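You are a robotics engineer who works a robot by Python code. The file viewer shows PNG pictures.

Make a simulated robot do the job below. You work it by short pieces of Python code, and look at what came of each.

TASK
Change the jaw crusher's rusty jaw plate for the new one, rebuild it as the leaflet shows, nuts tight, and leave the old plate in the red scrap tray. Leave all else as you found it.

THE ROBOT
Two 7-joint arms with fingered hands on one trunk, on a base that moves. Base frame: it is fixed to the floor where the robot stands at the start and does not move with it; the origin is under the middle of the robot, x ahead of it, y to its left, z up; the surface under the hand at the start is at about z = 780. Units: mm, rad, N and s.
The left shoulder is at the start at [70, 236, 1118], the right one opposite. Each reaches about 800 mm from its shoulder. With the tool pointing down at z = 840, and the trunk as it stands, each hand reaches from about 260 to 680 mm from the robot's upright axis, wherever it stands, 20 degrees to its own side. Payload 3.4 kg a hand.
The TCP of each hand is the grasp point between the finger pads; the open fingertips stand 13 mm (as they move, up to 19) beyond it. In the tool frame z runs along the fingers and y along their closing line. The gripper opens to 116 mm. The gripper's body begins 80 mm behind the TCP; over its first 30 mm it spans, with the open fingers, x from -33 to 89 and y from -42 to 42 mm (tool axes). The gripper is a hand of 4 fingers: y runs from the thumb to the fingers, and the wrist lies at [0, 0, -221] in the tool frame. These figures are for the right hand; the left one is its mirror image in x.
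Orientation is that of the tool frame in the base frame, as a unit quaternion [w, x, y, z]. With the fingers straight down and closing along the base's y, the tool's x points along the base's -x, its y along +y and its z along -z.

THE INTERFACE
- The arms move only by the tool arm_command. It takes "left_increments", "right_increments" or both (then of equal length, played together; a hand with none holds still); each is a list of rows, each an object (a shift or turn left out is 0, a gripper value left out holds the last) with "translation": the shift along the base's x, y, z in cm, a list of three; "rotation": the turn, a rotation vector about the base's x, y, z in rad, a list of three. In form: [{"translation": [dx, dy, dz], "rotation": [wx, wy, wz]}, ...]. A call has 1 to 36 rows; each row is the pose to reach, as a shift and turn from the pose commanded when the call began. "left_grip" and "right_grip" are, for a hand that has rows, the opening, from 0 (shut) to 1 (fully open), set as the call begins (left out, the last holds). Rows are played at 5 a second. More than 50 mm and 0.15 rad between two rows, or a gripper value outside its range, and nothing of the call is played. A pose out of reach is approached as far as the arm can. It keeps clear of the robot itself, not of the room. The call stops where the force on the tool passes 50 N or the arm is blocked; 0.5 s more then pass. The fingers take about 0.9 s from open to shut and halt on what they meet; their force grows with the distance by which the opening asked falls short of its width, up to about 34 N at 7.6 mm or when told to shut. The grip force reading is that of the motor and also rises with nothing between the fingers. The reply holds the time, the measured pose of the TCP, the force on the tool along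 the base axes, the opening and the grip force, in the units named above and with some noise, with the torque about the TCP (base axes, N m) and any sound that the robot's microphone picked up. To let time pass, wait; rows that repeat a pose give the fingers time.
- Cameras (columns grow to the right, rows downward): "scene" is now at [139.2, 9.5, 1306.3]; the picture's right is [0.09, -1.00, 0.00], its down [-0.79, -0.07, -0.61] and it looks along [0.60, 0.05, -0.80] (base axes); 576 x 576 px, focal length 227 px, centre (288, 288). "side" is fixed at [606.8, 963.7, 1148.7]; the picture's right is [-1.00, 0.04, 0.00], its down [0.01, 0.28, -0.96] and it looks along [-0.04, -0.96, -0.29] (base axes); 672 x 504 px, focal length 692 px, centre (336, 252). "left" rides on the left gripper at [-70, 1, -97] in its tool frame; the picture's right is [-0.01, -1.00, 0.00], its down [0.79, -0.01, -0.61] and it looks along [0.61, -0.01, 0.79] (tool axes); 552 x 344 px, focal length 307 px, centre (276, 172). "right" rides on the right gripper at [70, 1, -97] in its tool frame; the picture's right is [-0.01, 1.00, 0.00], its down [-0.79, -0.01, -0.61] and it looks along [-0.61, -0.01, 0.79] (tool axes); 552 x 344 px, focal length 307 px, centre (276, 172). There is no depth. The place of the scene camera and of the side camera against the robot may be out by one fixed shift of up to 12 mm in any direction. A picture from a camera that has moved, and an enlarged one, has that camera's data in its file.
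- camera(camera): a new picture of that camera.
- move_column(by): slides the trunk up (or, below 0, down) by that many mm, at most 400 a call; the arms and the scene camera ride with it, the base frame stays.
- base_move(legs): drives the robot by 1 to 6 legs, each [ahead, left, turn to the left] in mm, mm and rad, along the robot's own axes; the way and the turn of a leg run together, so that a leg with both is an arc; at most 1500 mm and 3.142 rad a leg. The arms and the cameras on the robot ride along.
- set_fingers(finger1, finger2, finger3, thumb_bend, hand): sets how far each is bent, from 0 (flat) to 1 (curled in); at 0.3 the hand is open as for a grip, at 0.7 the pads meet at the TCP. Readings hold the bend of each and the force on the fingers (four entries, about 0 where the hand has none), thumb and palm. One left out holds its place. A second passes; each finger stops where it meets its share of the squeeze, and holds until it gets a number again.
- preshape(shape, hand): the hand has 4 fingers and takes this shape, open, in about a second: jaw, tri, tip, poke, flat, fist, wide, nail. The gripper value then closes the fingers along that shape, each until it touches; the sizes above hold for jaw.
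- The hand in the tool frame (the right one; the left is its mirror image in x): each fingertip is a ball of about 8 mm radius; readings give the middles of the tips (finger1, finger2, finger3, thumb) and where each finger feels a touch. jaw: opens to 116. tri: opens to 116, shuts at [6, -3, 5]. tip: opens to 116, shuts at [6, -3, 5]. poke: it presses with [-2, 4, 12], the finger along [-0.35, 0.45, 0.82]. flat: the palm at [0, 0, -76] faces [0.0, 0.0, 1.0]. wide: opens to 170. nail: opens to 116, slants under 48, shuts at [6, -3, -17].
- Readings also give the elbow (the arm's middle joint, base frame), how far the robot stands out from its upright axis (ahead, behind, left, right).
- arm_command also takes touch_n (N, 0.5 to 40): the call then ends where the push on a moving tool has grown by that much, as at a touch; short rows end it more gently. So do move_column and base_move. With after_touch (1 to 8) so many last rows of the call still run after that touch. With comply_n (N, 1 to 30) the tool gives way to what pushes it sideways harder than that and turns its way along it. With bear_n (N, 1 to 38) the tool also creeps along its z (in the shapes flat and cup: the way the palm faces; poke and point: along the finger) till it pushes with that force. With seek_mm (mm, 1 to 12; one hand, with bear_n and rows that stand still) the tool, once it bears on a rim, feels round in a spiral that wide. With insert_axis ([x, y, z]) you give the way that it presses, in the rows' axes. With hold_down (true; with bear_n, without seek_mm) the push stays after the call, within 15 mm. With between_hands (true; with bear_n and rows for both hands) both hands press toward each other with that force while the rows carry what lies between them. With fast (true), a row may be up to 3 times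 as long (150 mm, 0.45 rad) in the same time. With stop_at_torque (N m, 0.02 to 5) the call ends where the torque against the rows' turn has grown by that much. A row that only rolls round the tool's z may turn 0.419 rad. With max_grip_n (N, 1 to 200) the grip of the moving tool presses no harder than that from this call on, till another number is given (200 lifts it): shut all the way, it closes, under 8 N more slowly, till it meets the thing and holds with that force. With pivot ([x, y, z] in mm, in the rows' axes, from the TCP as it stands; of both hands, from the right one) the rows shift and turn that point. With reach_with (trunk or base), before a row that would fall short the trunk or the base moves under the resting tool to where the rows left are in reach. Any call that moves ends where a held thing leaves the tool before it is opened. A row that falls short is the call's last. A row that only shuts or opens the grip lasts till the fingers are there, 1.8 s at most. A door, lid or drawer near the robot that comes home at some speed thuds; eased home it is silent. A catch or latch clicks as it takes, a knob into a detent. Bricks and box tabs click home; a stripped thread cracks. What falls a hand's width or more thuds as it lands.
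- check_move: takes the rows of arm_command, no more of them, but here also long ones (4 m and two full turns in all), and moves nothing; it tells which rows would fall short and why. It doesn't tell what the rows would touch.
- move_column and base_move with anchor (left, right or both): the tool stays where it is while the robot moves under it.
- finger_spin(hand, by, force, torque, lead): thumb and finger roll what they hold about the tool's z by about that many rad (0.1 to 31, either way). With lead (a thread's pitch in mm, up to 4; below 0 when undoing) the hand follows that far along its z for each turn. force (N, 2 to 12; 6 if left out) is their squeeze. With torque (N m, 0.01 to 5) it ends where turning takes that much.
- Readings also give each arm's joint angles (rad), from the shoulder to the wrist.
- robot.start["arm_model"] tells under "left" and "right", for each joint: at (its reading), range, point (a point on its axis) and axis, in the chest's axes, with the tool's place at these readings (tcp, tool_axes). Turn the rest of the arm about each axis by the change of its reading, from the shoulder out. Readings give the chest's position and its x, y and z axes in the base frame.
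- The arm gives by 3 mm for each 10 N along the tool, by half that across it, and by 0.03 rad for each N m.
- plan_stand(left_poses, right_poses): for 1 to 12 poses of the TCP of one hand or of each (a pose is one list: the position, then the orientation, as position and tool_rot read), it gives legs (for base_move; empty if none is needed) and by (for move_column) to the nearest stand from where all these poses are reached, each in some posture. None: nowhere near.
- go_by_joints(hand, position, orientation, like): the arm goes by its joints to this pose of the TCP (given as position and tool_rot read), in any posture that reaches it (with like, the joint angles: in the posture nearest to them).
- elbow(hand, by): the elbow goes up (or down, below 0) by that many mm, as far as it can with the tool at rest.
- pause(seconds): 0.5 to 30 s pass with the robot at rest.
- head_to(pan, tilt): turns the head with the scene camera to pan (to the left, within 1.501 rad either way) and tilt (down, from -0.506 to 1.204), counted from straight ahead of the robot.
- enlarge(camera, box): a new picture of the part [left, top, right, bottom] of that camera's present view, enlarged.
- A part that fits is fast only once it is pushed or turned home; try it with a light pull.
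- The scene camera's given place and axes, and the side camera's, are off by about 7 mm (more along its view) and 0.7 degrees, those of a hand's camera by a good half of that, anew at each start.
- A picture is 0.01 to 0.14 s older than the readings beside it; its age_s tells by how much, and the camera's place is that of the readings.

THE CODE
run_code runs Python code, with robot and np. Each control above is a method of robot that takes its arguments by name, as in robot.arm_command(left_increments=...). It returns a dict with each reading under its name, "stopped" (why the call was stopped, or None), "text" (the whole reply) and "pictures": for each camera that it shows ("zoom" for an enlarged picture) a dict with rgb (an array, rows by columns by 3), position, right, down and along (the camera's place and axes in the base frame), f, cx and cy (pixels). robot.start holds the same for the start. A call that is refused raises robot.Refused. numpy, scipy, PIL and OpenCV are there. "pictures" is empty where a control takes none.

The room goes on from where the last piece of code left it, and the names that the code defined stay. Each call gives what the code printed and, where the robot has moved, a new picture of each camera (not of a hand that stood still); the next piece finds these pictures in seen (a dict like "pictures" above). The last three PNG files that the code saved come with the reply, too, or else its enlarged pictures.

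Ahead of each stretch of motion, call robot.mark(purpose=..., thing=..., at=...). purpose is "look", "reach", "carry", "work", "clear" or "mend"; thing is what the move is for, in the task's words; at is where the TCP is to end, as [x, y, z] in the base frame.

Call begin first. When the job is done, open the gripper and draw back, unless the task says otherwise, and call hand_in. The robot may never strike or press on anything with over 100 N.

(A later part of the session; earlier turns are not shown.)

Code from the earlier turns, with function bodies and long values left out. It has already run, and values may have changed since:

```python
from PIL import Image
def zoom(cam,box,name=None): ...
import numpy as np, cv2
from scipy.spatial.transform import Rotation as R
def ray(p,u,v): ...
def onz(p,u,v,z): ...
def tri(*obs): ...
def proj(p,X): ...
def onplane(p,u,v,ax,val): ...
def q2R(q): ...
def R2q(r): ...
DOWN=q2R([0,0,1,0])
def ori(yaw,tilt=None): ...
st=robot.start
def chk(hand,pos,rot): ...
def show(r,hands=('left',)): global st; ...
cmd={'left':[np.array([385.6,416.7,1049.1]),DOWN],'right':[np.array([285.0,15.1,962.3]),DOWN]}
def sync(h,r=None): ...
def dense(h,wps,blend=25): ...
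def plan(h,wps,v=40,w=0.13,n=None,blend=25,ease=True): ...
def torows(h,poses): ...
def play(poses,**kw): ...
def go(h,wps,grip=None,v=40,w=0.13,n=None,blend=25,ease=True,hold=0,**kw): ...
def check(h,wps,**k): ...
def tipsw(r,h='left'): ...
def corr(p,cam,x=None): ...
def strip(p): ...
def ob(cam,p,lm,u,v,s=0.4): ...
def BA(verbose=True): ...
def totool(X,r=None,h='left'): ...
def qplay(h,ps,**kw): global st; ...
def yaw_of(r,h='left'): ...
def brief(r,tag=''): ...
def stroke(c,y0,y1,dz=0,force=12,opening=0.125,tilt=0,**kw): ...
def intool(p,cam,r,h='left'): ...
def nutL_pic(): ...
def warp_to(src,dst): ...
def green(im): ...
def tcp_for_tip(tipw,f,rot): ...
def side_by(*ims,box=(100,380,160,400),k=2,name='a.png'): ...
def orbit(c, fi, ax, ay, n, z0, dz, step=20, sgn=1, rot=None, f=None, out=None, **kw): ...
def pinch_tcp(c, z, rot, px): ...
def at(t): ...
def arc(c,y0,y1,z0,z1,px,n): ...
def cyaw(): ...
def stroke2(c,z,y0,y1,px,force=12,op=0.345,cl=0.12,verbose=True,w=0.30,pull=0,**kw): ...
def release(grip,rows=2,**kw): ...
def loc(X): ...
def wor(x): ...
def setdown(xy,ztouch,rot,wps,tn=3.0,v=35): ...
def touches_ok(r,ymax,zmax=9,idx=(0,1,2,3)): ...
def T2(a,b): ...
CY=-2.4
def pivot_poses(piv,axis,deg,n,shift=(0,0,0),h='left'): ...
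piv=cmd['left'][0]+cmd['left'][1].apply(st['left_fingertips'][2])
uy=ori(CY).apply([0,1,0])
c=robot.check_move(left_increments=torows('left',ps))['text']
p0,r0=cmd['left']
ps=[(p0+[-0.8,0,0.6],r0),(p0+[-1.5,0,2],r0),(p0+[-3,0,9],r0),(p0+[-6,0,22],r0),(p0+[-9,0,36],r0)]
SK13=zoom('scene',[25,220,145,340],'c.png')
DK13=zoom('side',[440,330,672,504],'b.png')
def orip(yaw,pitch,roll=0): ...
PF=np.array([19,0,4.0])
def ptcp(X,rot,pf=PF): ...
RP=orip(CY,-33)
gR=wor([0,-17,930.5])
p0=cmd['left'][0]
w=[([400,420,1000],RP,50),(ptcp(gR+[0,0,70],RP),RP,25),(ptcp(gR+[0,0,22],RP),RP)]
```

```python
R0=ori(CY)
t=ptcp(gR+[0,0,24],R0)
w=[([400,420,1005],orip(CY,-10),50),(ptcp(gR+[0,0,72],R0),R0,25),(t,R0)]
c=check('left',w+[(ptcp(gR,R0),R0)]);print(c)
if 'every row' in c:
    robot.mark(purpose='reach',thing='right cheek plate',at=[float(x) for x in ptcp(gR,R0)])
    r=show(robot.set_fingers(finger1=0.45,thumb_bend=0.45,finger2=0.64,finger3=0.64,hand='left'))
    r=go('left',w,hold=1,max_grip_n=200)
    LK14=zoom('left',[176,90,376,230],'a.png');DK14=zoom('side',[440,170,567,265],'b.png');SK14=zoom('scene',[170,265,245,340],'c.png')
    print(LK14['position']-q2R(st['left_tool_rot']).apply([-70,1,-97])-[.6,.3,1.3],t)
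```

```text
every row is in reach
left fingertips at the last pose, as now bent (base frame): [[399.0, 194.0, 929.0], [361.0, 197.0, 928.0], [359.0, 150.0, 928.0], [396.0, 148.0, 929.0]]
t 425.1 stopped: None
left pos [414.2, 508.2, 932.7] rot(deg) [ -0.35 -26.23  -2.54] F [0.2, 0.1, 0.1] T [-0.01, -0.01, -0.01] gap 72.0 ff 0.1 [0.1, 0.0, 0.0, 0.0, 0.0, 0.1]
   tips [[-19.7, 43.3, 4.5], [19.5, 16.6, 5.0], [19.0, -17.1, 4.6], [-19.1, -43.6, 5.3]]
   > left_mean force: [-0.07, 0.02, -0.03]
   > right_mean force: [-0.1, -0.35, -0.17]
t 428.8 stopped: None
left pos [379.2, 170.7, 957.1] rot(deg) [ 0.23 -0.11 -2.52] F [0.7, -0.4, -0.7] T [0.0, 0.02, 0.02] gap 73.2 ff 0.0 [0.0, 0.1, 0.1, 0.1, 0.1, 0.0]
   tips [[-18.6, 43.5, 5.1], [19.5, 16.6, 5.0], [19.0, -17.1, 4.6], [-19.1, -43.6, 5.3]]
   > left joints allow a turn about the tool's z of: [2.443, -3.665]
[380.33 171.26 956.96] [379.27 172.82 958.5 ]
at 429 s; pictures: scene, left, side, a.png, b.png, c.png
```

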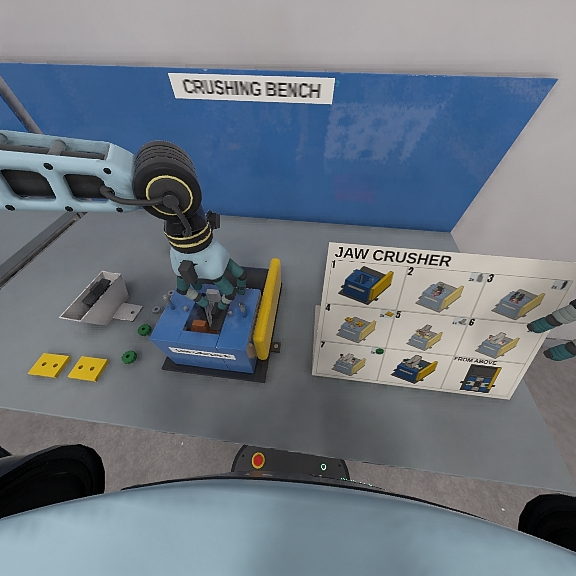

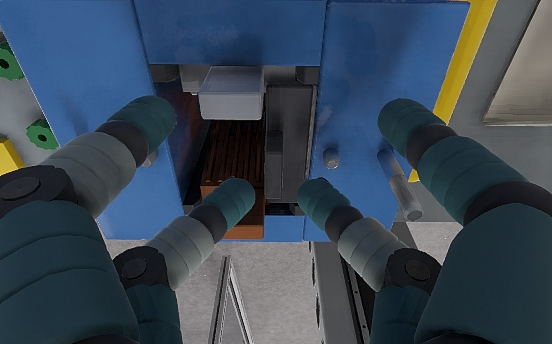

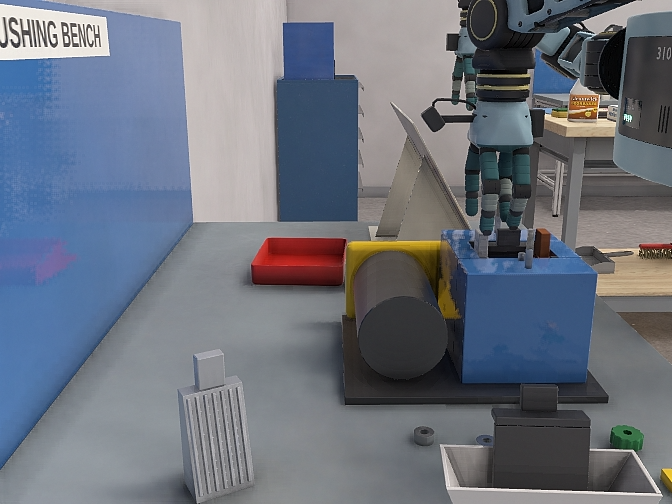

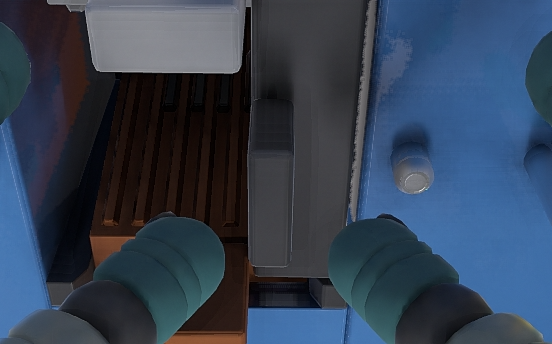

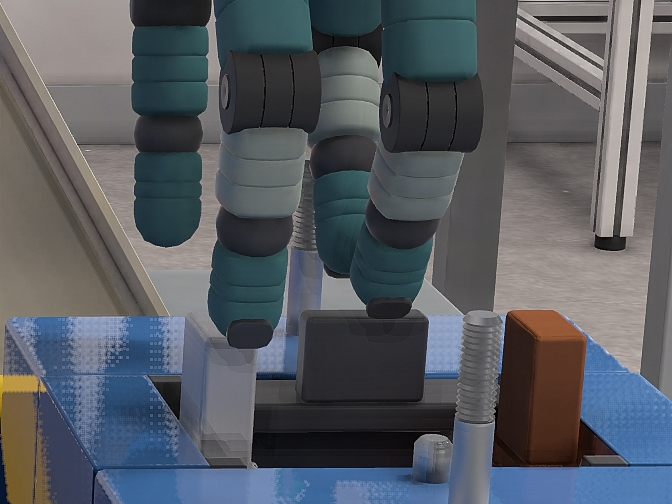

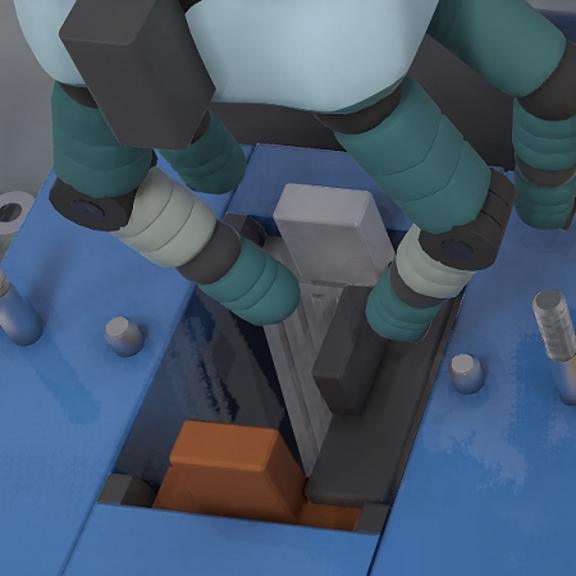

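```python
p0=cmd['left'][0].copy()+[0,1.0,0]
r=go('left',[(p0-[0,0,6],R0,0),(p0-[0,0,22],R0)],v=5,ease=False,touch_n=5)
if not r['stopped']:
    r=show(robot.set_fingers(finger2=0.8,finger3=0.8,hand='left'));print(r['left_bend'])
LK15=zoom('left',[176,130,376,270],'a.png');DK15=zoom('side',[440,170,567,265],'b.png')
```

```text
t 430.4 stopped: None
left pos [379.0, 171.7, 935.8] rot(deg) [ 0.23 -0.11 -2.52] F [0.0, 0.2, 0.2] T [0.02, -0.03, 0.01] gap 73.2 ff 0.0 [0.1, 0.0, 0.1, 0.0, 0.1, 0.0]
   tips [[-18.6, 43.5, 5.1], [19.5, 16.6, 5.0], [19.0, -17.1, 4.6], [-19.1, -43.6, 5.3]]
   > left joints allow a turn about the tool's z of: [2.443, -3.665]
t 431.3 stopped: None
left pos [378.3, 172.7, 935.2] rot(deg) [ 0.23 -0.11 -2.52] F [-0.3, -0.5, -1.1] T [-0.02, -0.03, 0.0] gap 73.2 ff 10.2 [0.1, 9.7, 10.1, 0.0, 0.1, 0.1]
   tips [[-18.6, 43.5, 5.1], [18.0, 9.7, 1.7], [19.2, -9.9, 2.8], [-19.1, -43.6, 5.3]]
   > left_mean force: [-0.15, -0.3, -0.05]
   > left_touch: [-, [19.2, 4.3, 1.7], [19.3, -4.6, 3.4], -]
   > right_mean force: [-0.07, -0.25, 0.1]
[0.45, 0.7, 0.69, 0.45]
at 431 s; pictures: scene, left, side, a.png, b.png
```

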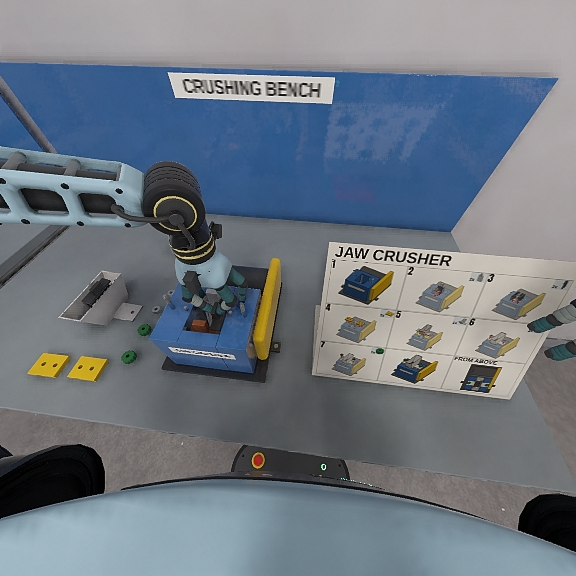

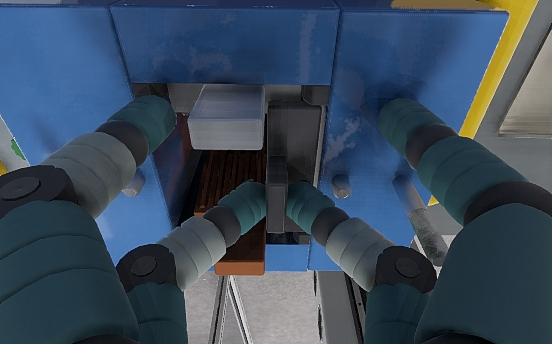

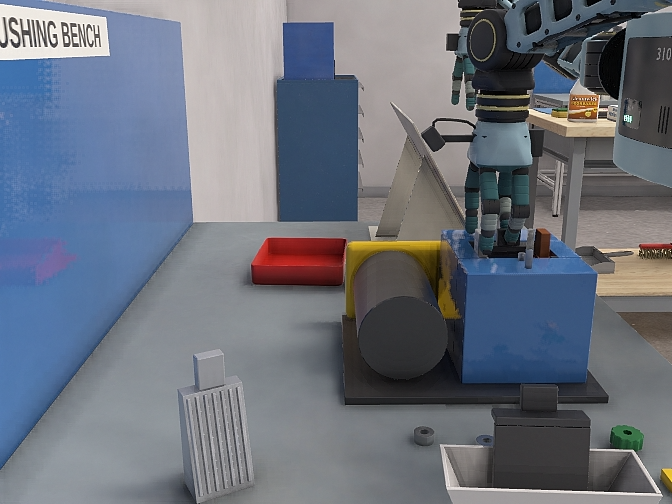

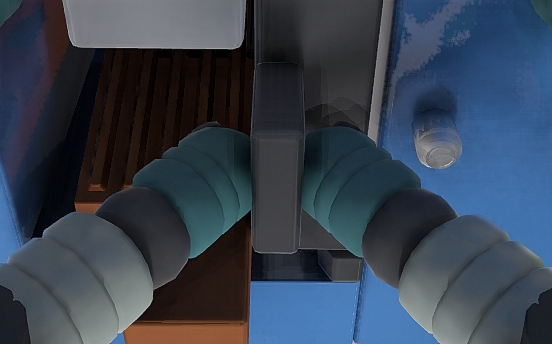

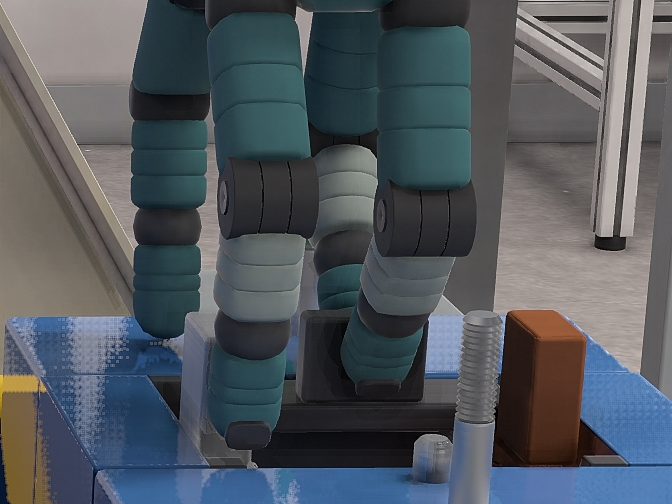

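```python
robot.mark(purpose='carry',thing='right cheek plate',at=[450,560,895])
p1=cmd['left'][0].copy()
r=go('left',[(p1+[0,0,45],R0)],v=7,ease=False,hold=2);print(r['left_bend'])
LK16=zoom('left',[176,130,376,270],'a.png');DK16=zoom('side',[440,140,600,260],'b.png')
```

```text
t 433.2 stopped: None
left pos [379.0, 171.5, 978.9] rot(deg) [ 0.23 -0.34 -2.64] F [-0.6, 0.1, -4.9] T [0.0, -0.13, 0.02] gap 73.2 ff 9.4 [0.0, 9.0, 9.7, 0.0, 0.0, 0.0]
   tips [[-18.6, 43.5, 5.1], [18.0, 9.7, 1.7], [19.2, -9.9, 2.8], [-19.1, -43.6, 5.3]]
   > left_mean force: [0.12, -0.75, -5.35]
   > left_touch: [-, [19.4, 4.6, 1.6], [19.2, -5.5, 2.9], -]
   > right_mean force: [-0.07, 0.06, -0.26]
   > left joints allow a turn about the tool's z of: [2.443, -3.665]
[0.45, 0.7, 0.69, 0.45]
at 433 s; pictures: scene, left, side, a.png, b.png
```

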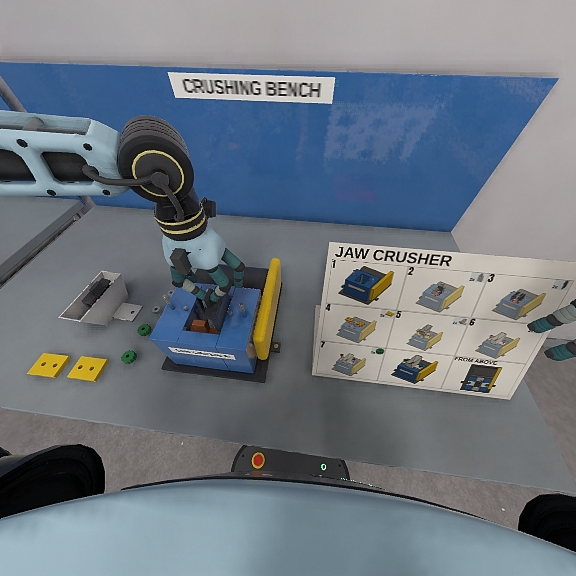

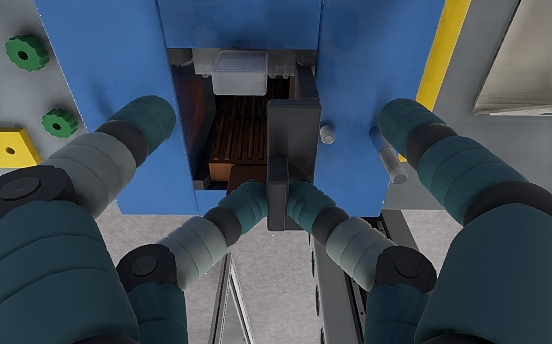

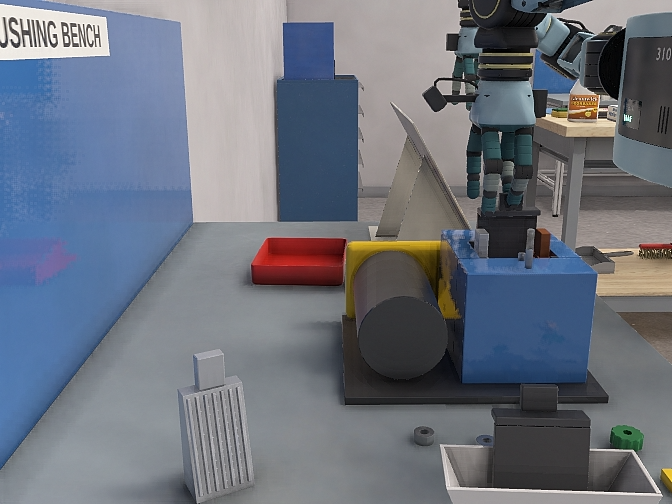

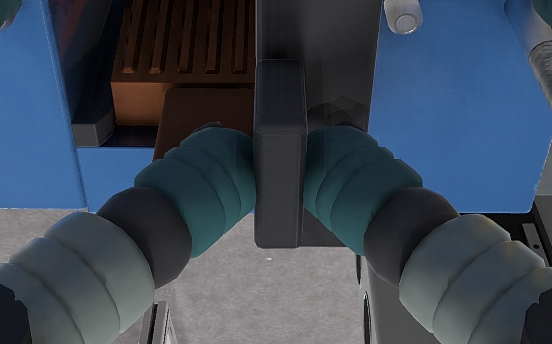

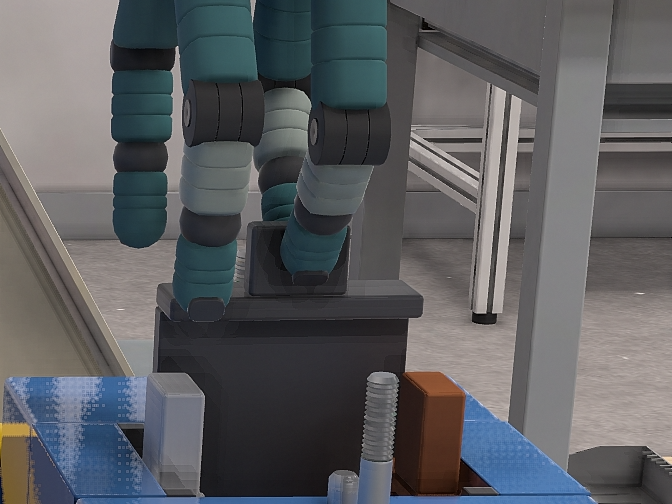

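```python
robot.mark(purpose='mend',thing='right cheek plate',at=[379,172,931])
p1=cmd['left'][0].copy()
r=go('left',[(p1-[0,0,43],R0)],v=9,hold=0)
r=show(robot.set_fingers(finger2=0.66,finger3=0.66,hand='left'))
p1=cmd['left'][0].copy()
r=go('left',[(p1-[0,0,8],R0)],v=2.5,ease=False,touch_n=2.5);print(r.get('left_touch'))
r=show(robot.set_fingers(finger2=0.95,finger3=0.95,hand='left'));print(r['left_bend'])
LK17=zoom('left',[176,130,376,270],'a.png');DK17=zoom('side',[440,170,567,265],'b.png')
```

```text
t 435.0 stopped: None
left pos [378.0, 171.8, 938.1] rot(deg) [ 0.23 -0.23 -2.64] F [-0.8, -0.3, -4.6] T [0.0, -0.1, 0.01] gap 73.2 ff 10.0 [0.0, 9.3, 9.9, 0.0, 0.1, 0.0]
   tips [[-18.6, 43.5, 5.1], [18.0, 9.7, 1.7], [19.2, -9.9, 2.8], [-19.1, -43.6, 5.3]]
   > left_touch: [-, [19.3, 3.9, 2.2], [19.1, -4.7, 2.8], -]
   > left joints allow a turn about the tool's z of: [2.443, -3.665]
t 436.0 stopped: None
left pos [377.8, 172.2, 935.9] rot(deg) [ 0.23 -0.11 -2.52] F [-0.3, 0.7, 1.0] T [0.02, 0.0, 0.0] gap 73.2 ff 0.0 [0.0, 0.1, 0.0, 0.0, 0.0, 0.0]
   tips [[-18.6, 43.5, 5.1], [19.7, 14.0, 4.1], [19.3, -15.3, 4.2], [-19.1, -43.6, 5.3]]
   > left_mean force: [0.08, -0.05, -1.1]
   > right_mean force: [-0.03, -0.05, 0.07]
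t 437.4 stopped: stopped in row 4 (left hand): the force on the tool changed by as much as was asked; the commanded pose now lies on the row's line, as far along as the tool got
left pos [378.0, 171.2, 934.7] rot(deg) [ 0.11  0.   -2.52] F [0.7, -1.6, 4.0] T [-0.1, 0.08, 0.05] gap 73.7 ff 2.4 [0.0, 0.1, 5.1, 0.0, 0.0, 0.0]
   tips [[-18.6, 43.5, 5.1], [19.7, 14.0, 4.1], [19.1, -12.8, 5.1], [-19.0, -45.1, 4.7]]
   > left_touch: [-, -, [19.4, -16.0, 14.9], -]
   > left joints allow a turn about the tool's z of: [2.443, -3.665]
   > stopped in row 4 (left hand): the force on the tool changed by as much as was asked; the commanded pose now lies on the row's line, as far along as the tool got
[None, None, [19.4, -16.0, 14.9], None]
t 438.4 stopped: None
left pos [379.1, 173.6, 932.1] rot(deg) [ 0.    0.   -2.64] F [0.5, 1.4, 2.4] T [-0.06, 0.05, -0.01] gap 73.9 ff 12.0 [0.0, 11.5, 12.2, 0.1, 0.0, 0.1]
   tips [[-18.6, 43.5, 5.1], [19.0, 5.7, 1.9], [19.4, -13.9, 3.8], [-19.0, -45.1, 4.7]]
   > left_mean force: [0.42, 0.72, 3.04]
   > left_touch: [-, [19.1, 0.6, 1.4], [19.0, -9.1, 6.8], -]
   > right_mean force: [-0.14, -0.01, -0.21]
[0.45, 0.71, 0.67, 0.45]
at 438 s; pictures: scene, left, side, a.png, b.png
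```

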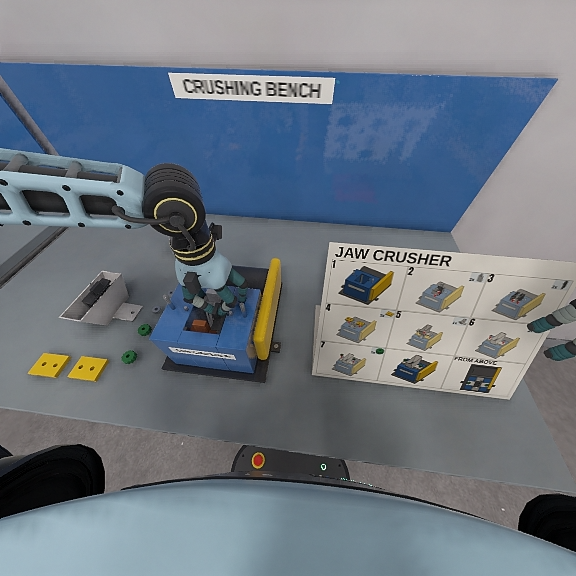

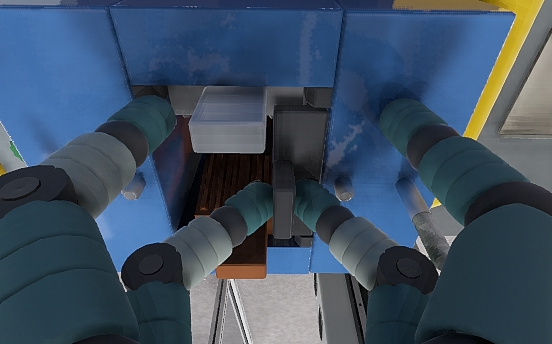

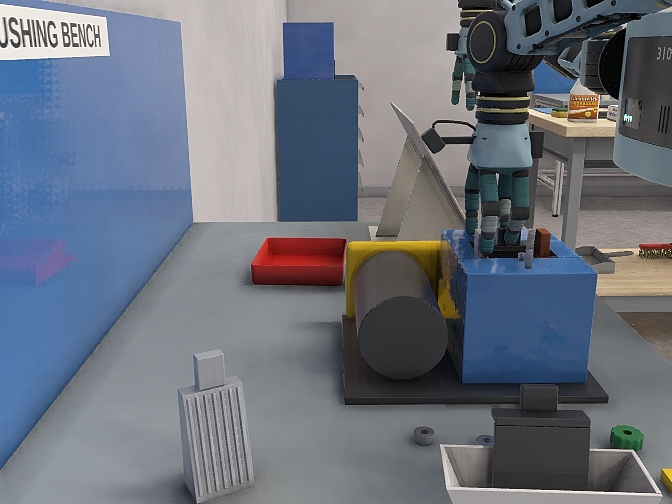

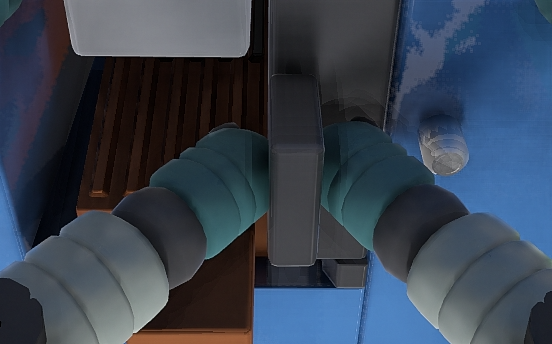

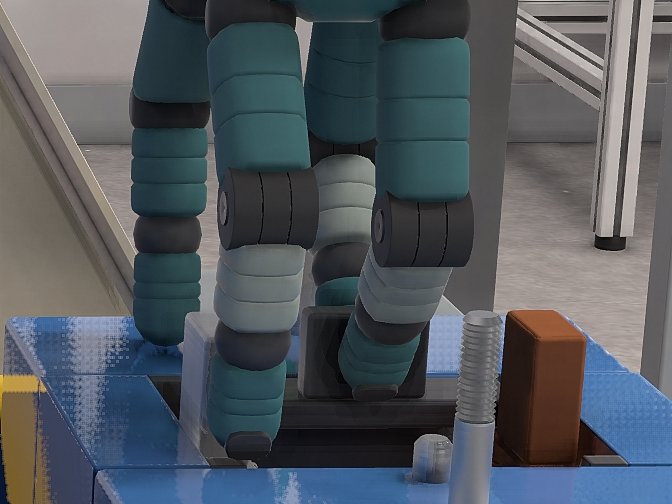

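```python
robot.mark(purpose='carry',thing='right cheek plate',at=[450,560,895])
p1=cmd['left'][0].copy()
r=go('left',[(p1+[0,0,29],R0)],v=8,ease=False)
p1=cmd['left'][0].copy()
r=go('left',[(p1+[0,0,30],R0)],v=4,ease=False,grip=0.0,max_grip_n=200,hold=1);print(r['left_bend'])
LK18=zoom('left',[176,130,376,270],'a.png');DK18=zoom('side',[440,130,600,250],'b.png')
```

```text
t 439.6 stopped: None
left pos [378.4, 172.3, 962.7] rot(deg) [ 0.   -0.23 -2.52] F [0.1, 0.4, -7.0] T [-0.02, -0.11, -0.04] gap 73.9 ff 8.9 [0.0, 9.3, 8.8, 0.1, 0.1, 0.1]
   tips [[-18.6, 43.5, 5.1], [19.0, 5.7, 1.9], [19.2, -13.2, 4.7], [-19.0, -45.1, 4.7]]
   > left_touch: [-, [18.6, 1.6, 3.1], [19.7, -8.5, 5.3], -]
   > left joints allow a turn about the tool's z of: [2.443, -3.665]
t 441.9 stopped: None
left pos [377.9, 172.3, 992.3] rot(deg) [ 0.23  0.   -2.52] F [-0.2, -0.2, 0.6] T [0.01, 0.0, 0.01] gap 7.1 ff 0.1 [0.0, 0.0, 0.0, 0.0, 0.0, 0.1]
   tips [[-18.9, 13.6, 5.0], [19.4, 12.1, 5.2], [19.2, -13.2, 4.7], [-19.4, -11.3, 4.8]]
   > left joints allow a turn about the tool's z of: [2.443, -3.665]
[0.66, 0.67, 0.67, 0.68]
at 442 s; pictures: scene, left, side, a.png, b.png
```

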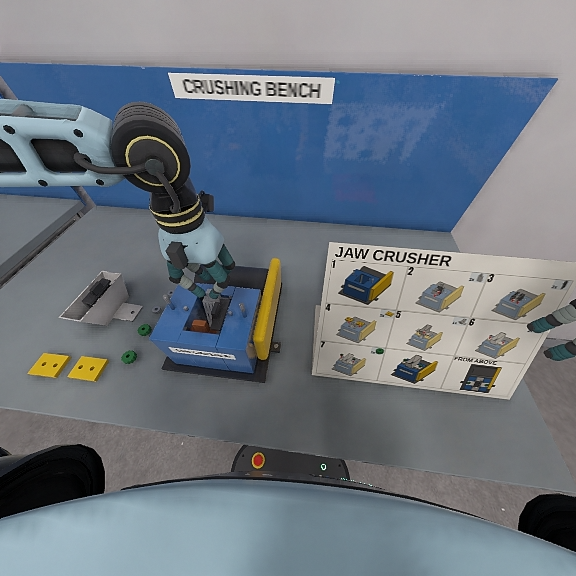

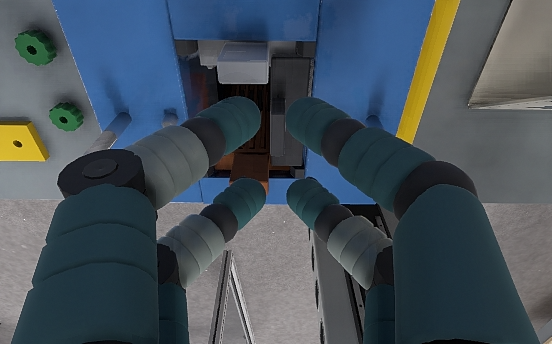

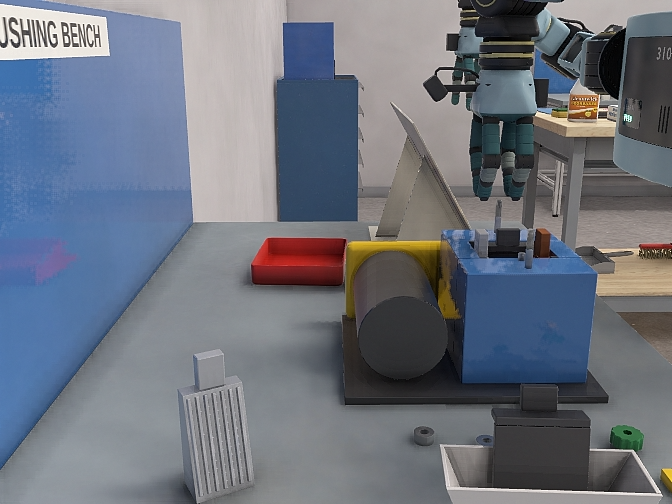

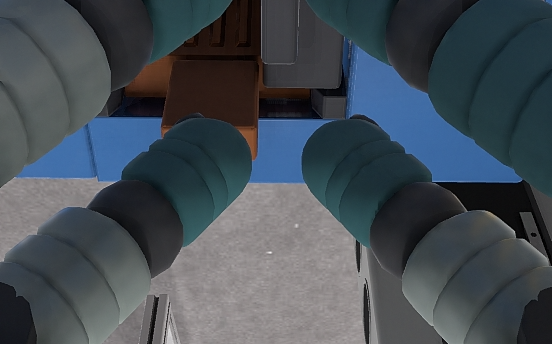

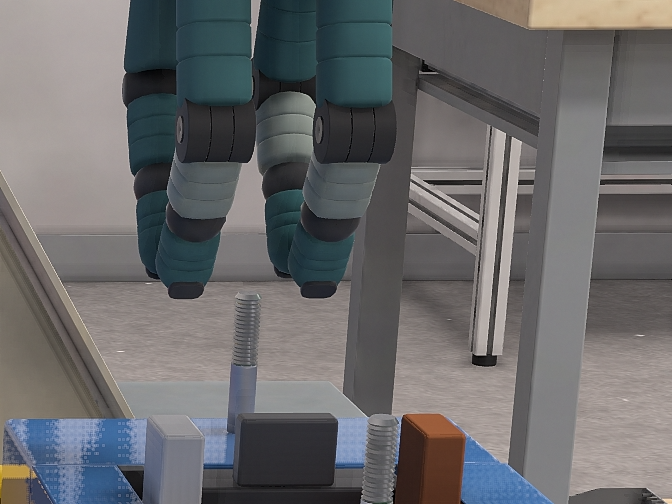

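```python
sync('left')
PF1=np.array([-19,0,3.5])
for pitch in (32,28):
    RP=orip(CY,pitch)
    gR=wor([0,-17,929.5])
    w=[(ptcp(gR+[0,0,22],RP,PF1),RP,0),(ptcp(gR,RP,PF1),RP,0),(ptcp(gR+[0,0,155],RP,PF1),RP,0),(ptcp([425,555,1060],RP,PF1),RP,0),(ptcp([428,562,889],RP,PF1),RP)]
    print(pitch,check('left',w,v=48))
s=corr(SK13,'scene');d=corr(DK13,'side')
for n,o in dict(hopFR=[(s,463,256),(d,0,333)],hopNR=[(s,267,487),(d,565,347)],hopNL=[(s,162,467),(d,645,481)],hopFL=[(s,371,242),(d,19,460)],lipNO=[(s,273,388),(d,436,262)],lipFO=[(s,372,278),(d,161,255)]).items():
    X,e=tri(*o);print(n,X,e)
```

```text
32 left hand would fall short: row 22 (row 22: joint 1 at its end (1 is at the shoulder); short by 5.0 mm and 0.0 rad; another posture of the arm reaches the last pose; with reach_with the robot looks for a place from which the rows are in reach)
left fingertips at the last pose, as now bent (base frame): [[428.0, 575.0, 888.0], [396.0, 576.0, 908.0], [395.0, 551.0, 908.0], [428.0, 552.0, 888.0]]
28 every row is in reach
left fingertips at the last pose, as now bent (base frame): [[429.0, 575.0, 888.0], [395.0, 576.0, 906.0], [394.0, 551.0, 906.0], [428.0, 552.0, 888.0]]
hopFR [501.71 493.77 849.07] [0.1, 0.1]
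hopNR [352.71 509.15 849.91] [0.2, 0.2]
hopNL [359.53 566.52 849.96] [0.3, 0.3]
hopFL [507.67 550.73 849.61] [0.2, 0.2]
lipNO [391.16 510.73 877.42] [0.0, 0.0]
lipFO [461.52 503.49 877.11] [0.4, 0.4]
at 442 s; pictures: scene, side
```

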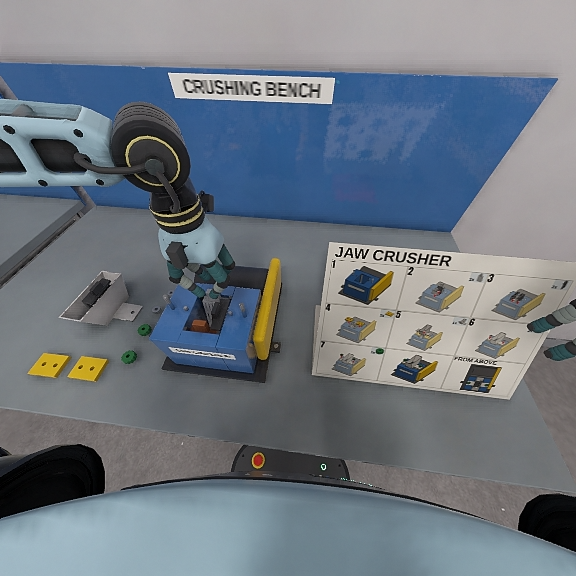

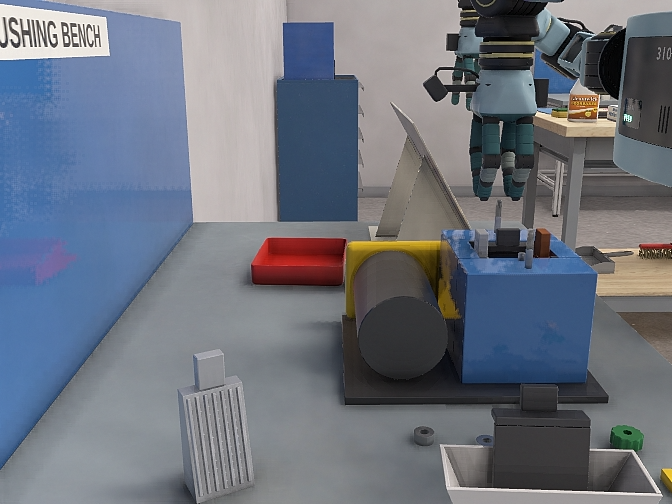

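```python
PITCH=29
RP=orip(CY,PITCH);gR=wor([0,-17,929.5])
robot.mark(purpose='reach',thing='right cheek plate',at=[float(x) for x in ptcp(gR,RP,PF1)])
w=[(ptcp(gR+[0,0,45],RP,PF1),orip(CY,24),10),(ptcp(gR+[0,0,24],RP,PF1),RP)]
print(check('left',w+[(ptcp(gR,RP,PF1),RP,0),(ptcp(gR+[0,0,155],RP,PF1),RP,0),(ptcp([420,555,1060],RP,PF1),orip(-6,PITCH),0),(ptcp([425,567,889],orip(-6,PITCH),PF1),orip(-6,PITCH))],v=48))
r=go('left',w,grip=0.15,v=20,w=0.1,hold=1)
LK19=zoom('left',[176,40,376,200],'a.png');DK19=zoom('side',[440,170,567,265],'b.png');SK19=zoom('scene',[170,265,245,340],'c.png')
print([loc(t) for t in tipsw(r)])
```

```text
every row is in reach
left fingertips at the last pose, as now bent (base frame): [[426.0, 580.0, 888.0], [393.0, 583.0, 907.0], [391.0, 558.0, 907.0], [424.0, 558.0, 888.0]]
t 444.1 stopped: None
left pos [346.3, 176.1, 966.6] rot(deg) [ 0.35 28.96 -2.55] F [0.1, 0.1, 0.2] T [0.0, 0.01, -0.01] gap 15.8 ff 0.1 [0.1, 0.1, 0.0, 0.1, 0.0, 0.1]
   tips [[-19.0, 16.8, 5.2], [18.2, 16.7, 5.3], [19.3, -15.5, 5.1], [-19.1, -16.6, 5.3]]
   > left joints allow a turn about the tool's z of: [2.269, -3.84]
[array([  0.06,   1.59, 952.76]), array([-32.53,   1.66, 970.69]), array([-33.47, -30.53, 971.56]), array([  0.03, -31.81, 952.8 ])]
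at 444 s; pictures: scene, left, side, a.png, b.png, c.png
```

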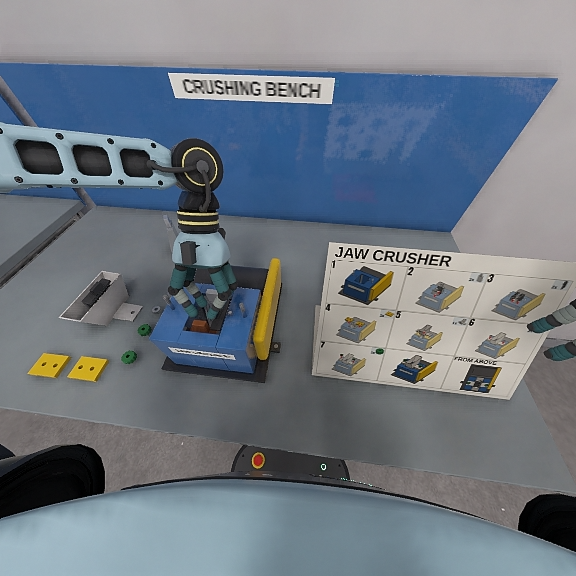

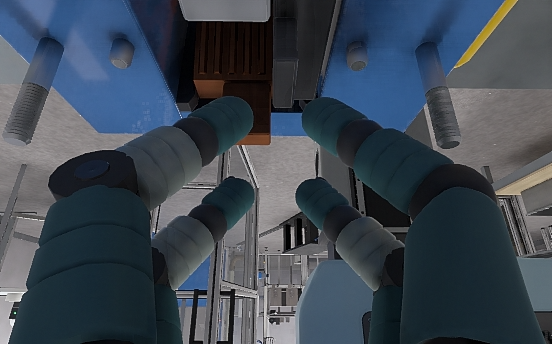

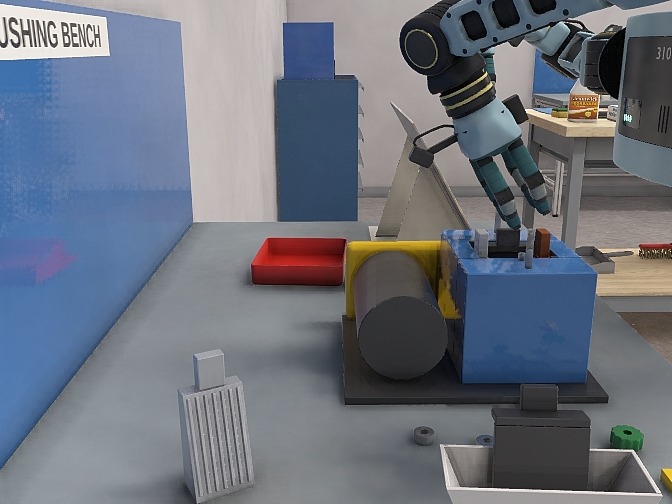

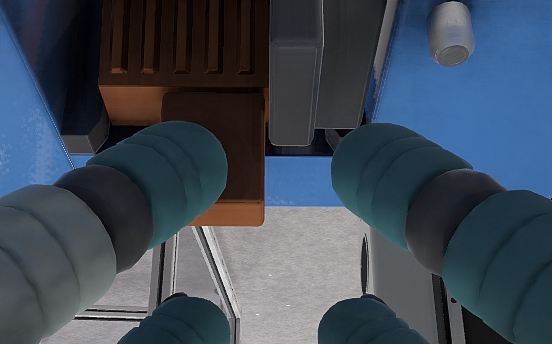

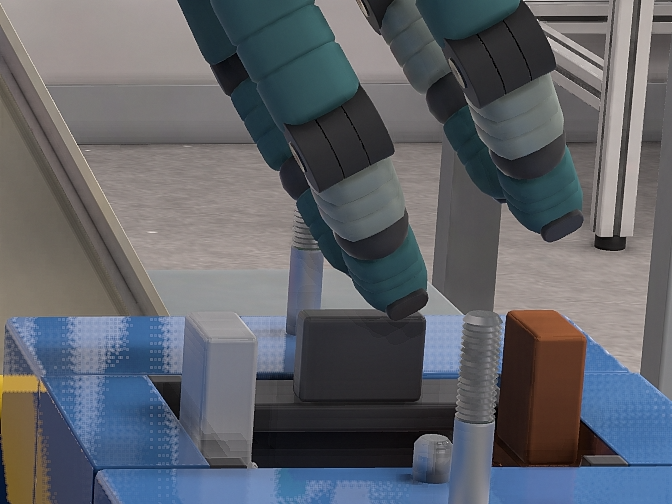

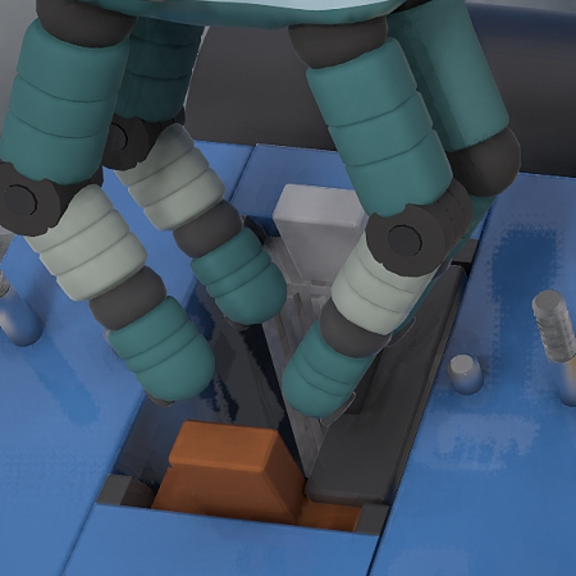

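```python
p0=cmd['left'][0].copy()+[1.0,-2.4,0]
r=go('left',[(p0-[0,0,6],RP,0),(p0-[0,0,23],RP)],v=4,ease=False,touch_n=3);print(r.get('left_touch'),[loc(t) for t in tipsw(r)])
p1=cmd['left'][0].copy()
r=qplay('left',[(p1,RP)]*5,left_grip=0.0,max_grip_n=200);show(r);print([loc(t) for t in tipsw(r)])
LK20=zoom('left',[196,50,356,170],'a.png');DK20=zoom('side',[440,170,567,265],'b.png');SK20=zoom('scene',[170,265,245,340],'c.png')
```

```text
t 446.0 stopped: stopped in row 6 (left hand): the force on the tool changed by as much as was asked; the commanded pose now lies on the row's line, as far along as the tool got
left pos [347.9, 172.3, 948.5] rot(deg) [ 0.46 29.07 -2.55] F [0.2, 0.3, 0.2] T [0.02, 0.0, -0.02] gap 15.8 ff 0.0 [0.0, 0.5, 0.0, 0.0, 0.0, 0.1]
   tips [[-19.0, 16.8, 5.2], [18.2, 16.7, 5.3], [19.3, -15.5, 5.1], [-19.1, -16.6, 5.3]]
   > left_touch: [-, [13.3, 18.1, 13.0], -, -]
   > left joints allow a turn about the tool's z of: [2.269, -3.84]
   > stopped in row 6 (left hand): the force on the tool changed by as much as was asked; the commanded pose now lies on the row's line, as far along as the tool got
[None, [13.3, 18.1, 13.0], None, None] [array([  1.8 ,  -2.12, 934.67]), array([-30.76,  -2.07, 952.66]), array([-31.71, -34.26, 953.47]), array([  1.75, -35.52, 934.64])]
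t 447.4 stopped: None
left pos [347.4, 171.8, 948.8] rot(deg) [ 0.35 29.07 -2.55] F [-0.6, -2.1, -1.1] T [0.01, 0.01, 0.0] gap 0.0 ff 34.1 [32.6, 0.0, 0.0, 0.0, 34.7, 0.0]
   tips [[-18.5, 10.3, 5.0], [18.8, 4.4, 3.8], [19.6, -3.6, 3.3], [-18.8, -7.1, 4.0]]
   > left_mean force: [0.14, -1.06, 0.25]
   > left_touch: [[-19.3, 6.2, 4.1], -, -, [-19.0, -2.0, 4.3]]
   > right_mean force: [-0.08, 0.13, 0.01]
   > left joints allow a turn about the tool's z of: [2.269, -3.84]
[array([  0.96,  -9.15, 935.39]), array([-31.07, -14.88, 954.59]), array([-31.54, -22.88, 955.46]), array([  1.67, -26.55, 936.21])]
at 447 s; pictures: scene, left, side, a.png, b.png, c.png
```

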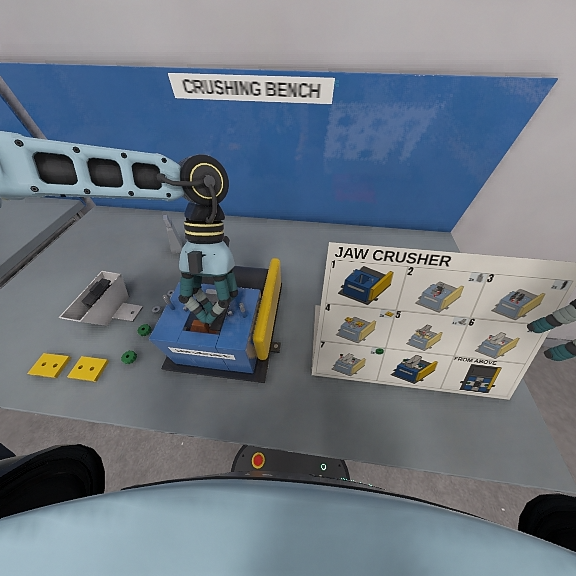

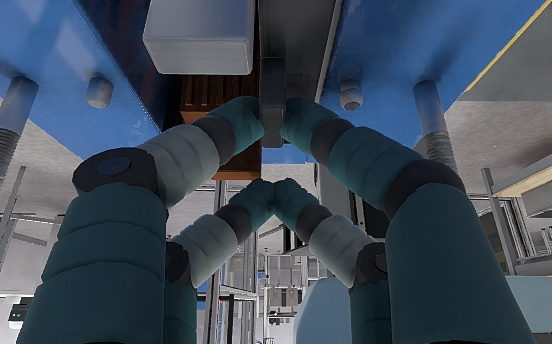

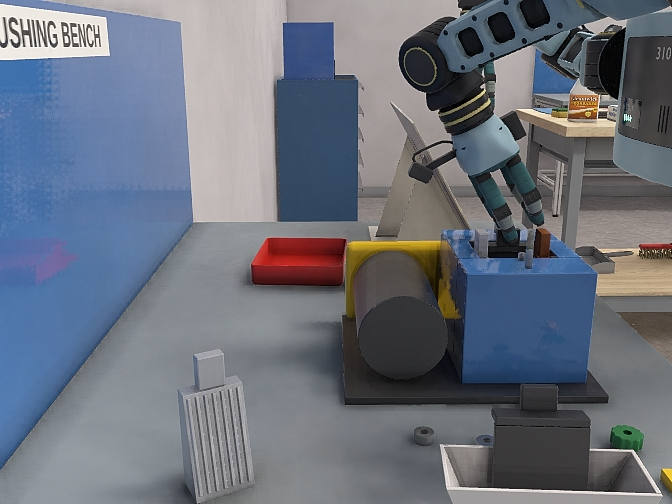

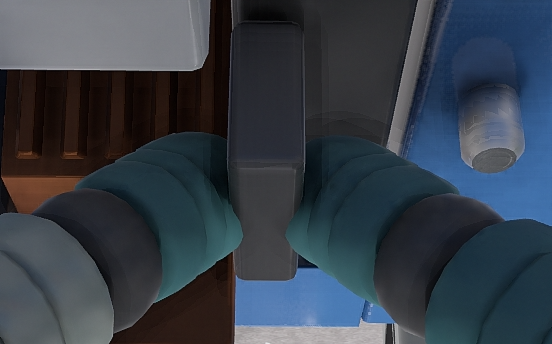

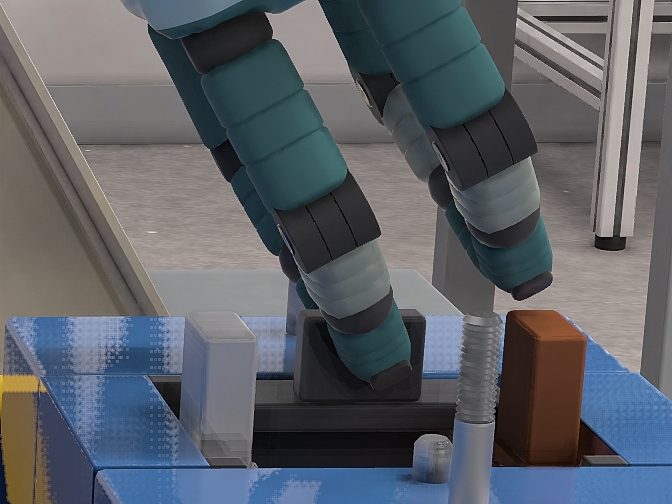

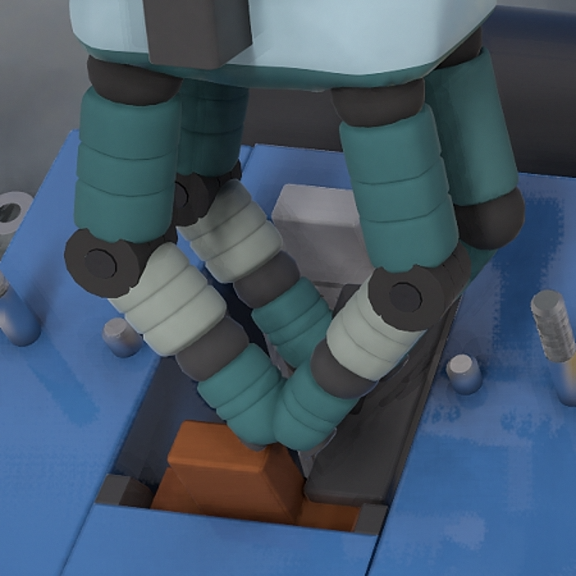

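```python
d=corr(DK20,'side');print([proj(d,t) for t in tipsw(st)])
robot.mark(purpose='carry',thing='right cheek plate',at=[410,562,905])
p1=cmd['left'][0].copy()
r=go('left',[(p1+[0,0,70],RP)],v=10,hold=1)
LK21=zoom('left',[196,50,356,170],'a.png')
if r['left_contact_force'][2]<-3.5 and not r['stopped']:
    p1=cmd['left'][0].copy()
    r=go('left',[(p1+[0,0,38],RP)],v=9,hold=1)
    LK22=zoom('left',[196,50,356,170],'a.png');DK22=zoom('side',[420,110,620,260],'b.png');SK22=zoom('scene',[150,235,260,345],'c.png')
    Image.fromarray(np.hstack([LK21['rgb'],LK22['rgb']])).save('a.png')
```

```text
[array([369.32, 335.98]), array([511.23, 246.62]), array([503.7 , 234.59]), array([347.91, 312.88])]
t 450.0 stopped: None
left pos [347.1, 174.2, 1019.4] rot(deg) [ 0.7  28.85 -2.09] F [-0.2, -1.2, -4.7] T [-0.06, 0.1, -0.05] gap 0.0 ff 34.0 [32.5, 0.1, 0.0, 0.0, 33.5, 0.0]
   tips [[-18.5, 10.3, 5.0], [18.8, 4.4, 3.8], [19.6, -3.6, 3.3], [-18.8, -7.1, 4.0]]
   > left_touch: [[-19.2, 5.7, 5.6], -, -, [-19.1, -3.1, 5.3]]
   > left joints allow a turn about the tool's z of: [2.443, -3.84]
t 451.9 stopped: None
left pos [349.7, 172.3, 1057.8] rot(deg) [ 0.93 28.85 -1.85] F [-1.3, -0.2, -5.2] T [0.04, 0.09, 0.04] gap 0.0 ff 33.7 [33.0, 0.0, 0.1, 0.0, 33.3, 0.1]
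   tips [[-18.5, 10.3, 5.0], [18.8, 4.4, 3.8], [19.6, -3.6, 3.3], [-18.8, -7.1, 4.0]]
   > left_touch: [[-19.7, 5.3, 4.9], -, -, [-19.9, -1.9, 3.7]]
   > left joints allow a turn about the tool's z of: [2.443, -3.84]
at 452 s; pictures: scene, left, side, b.png, c.png, a.png
```

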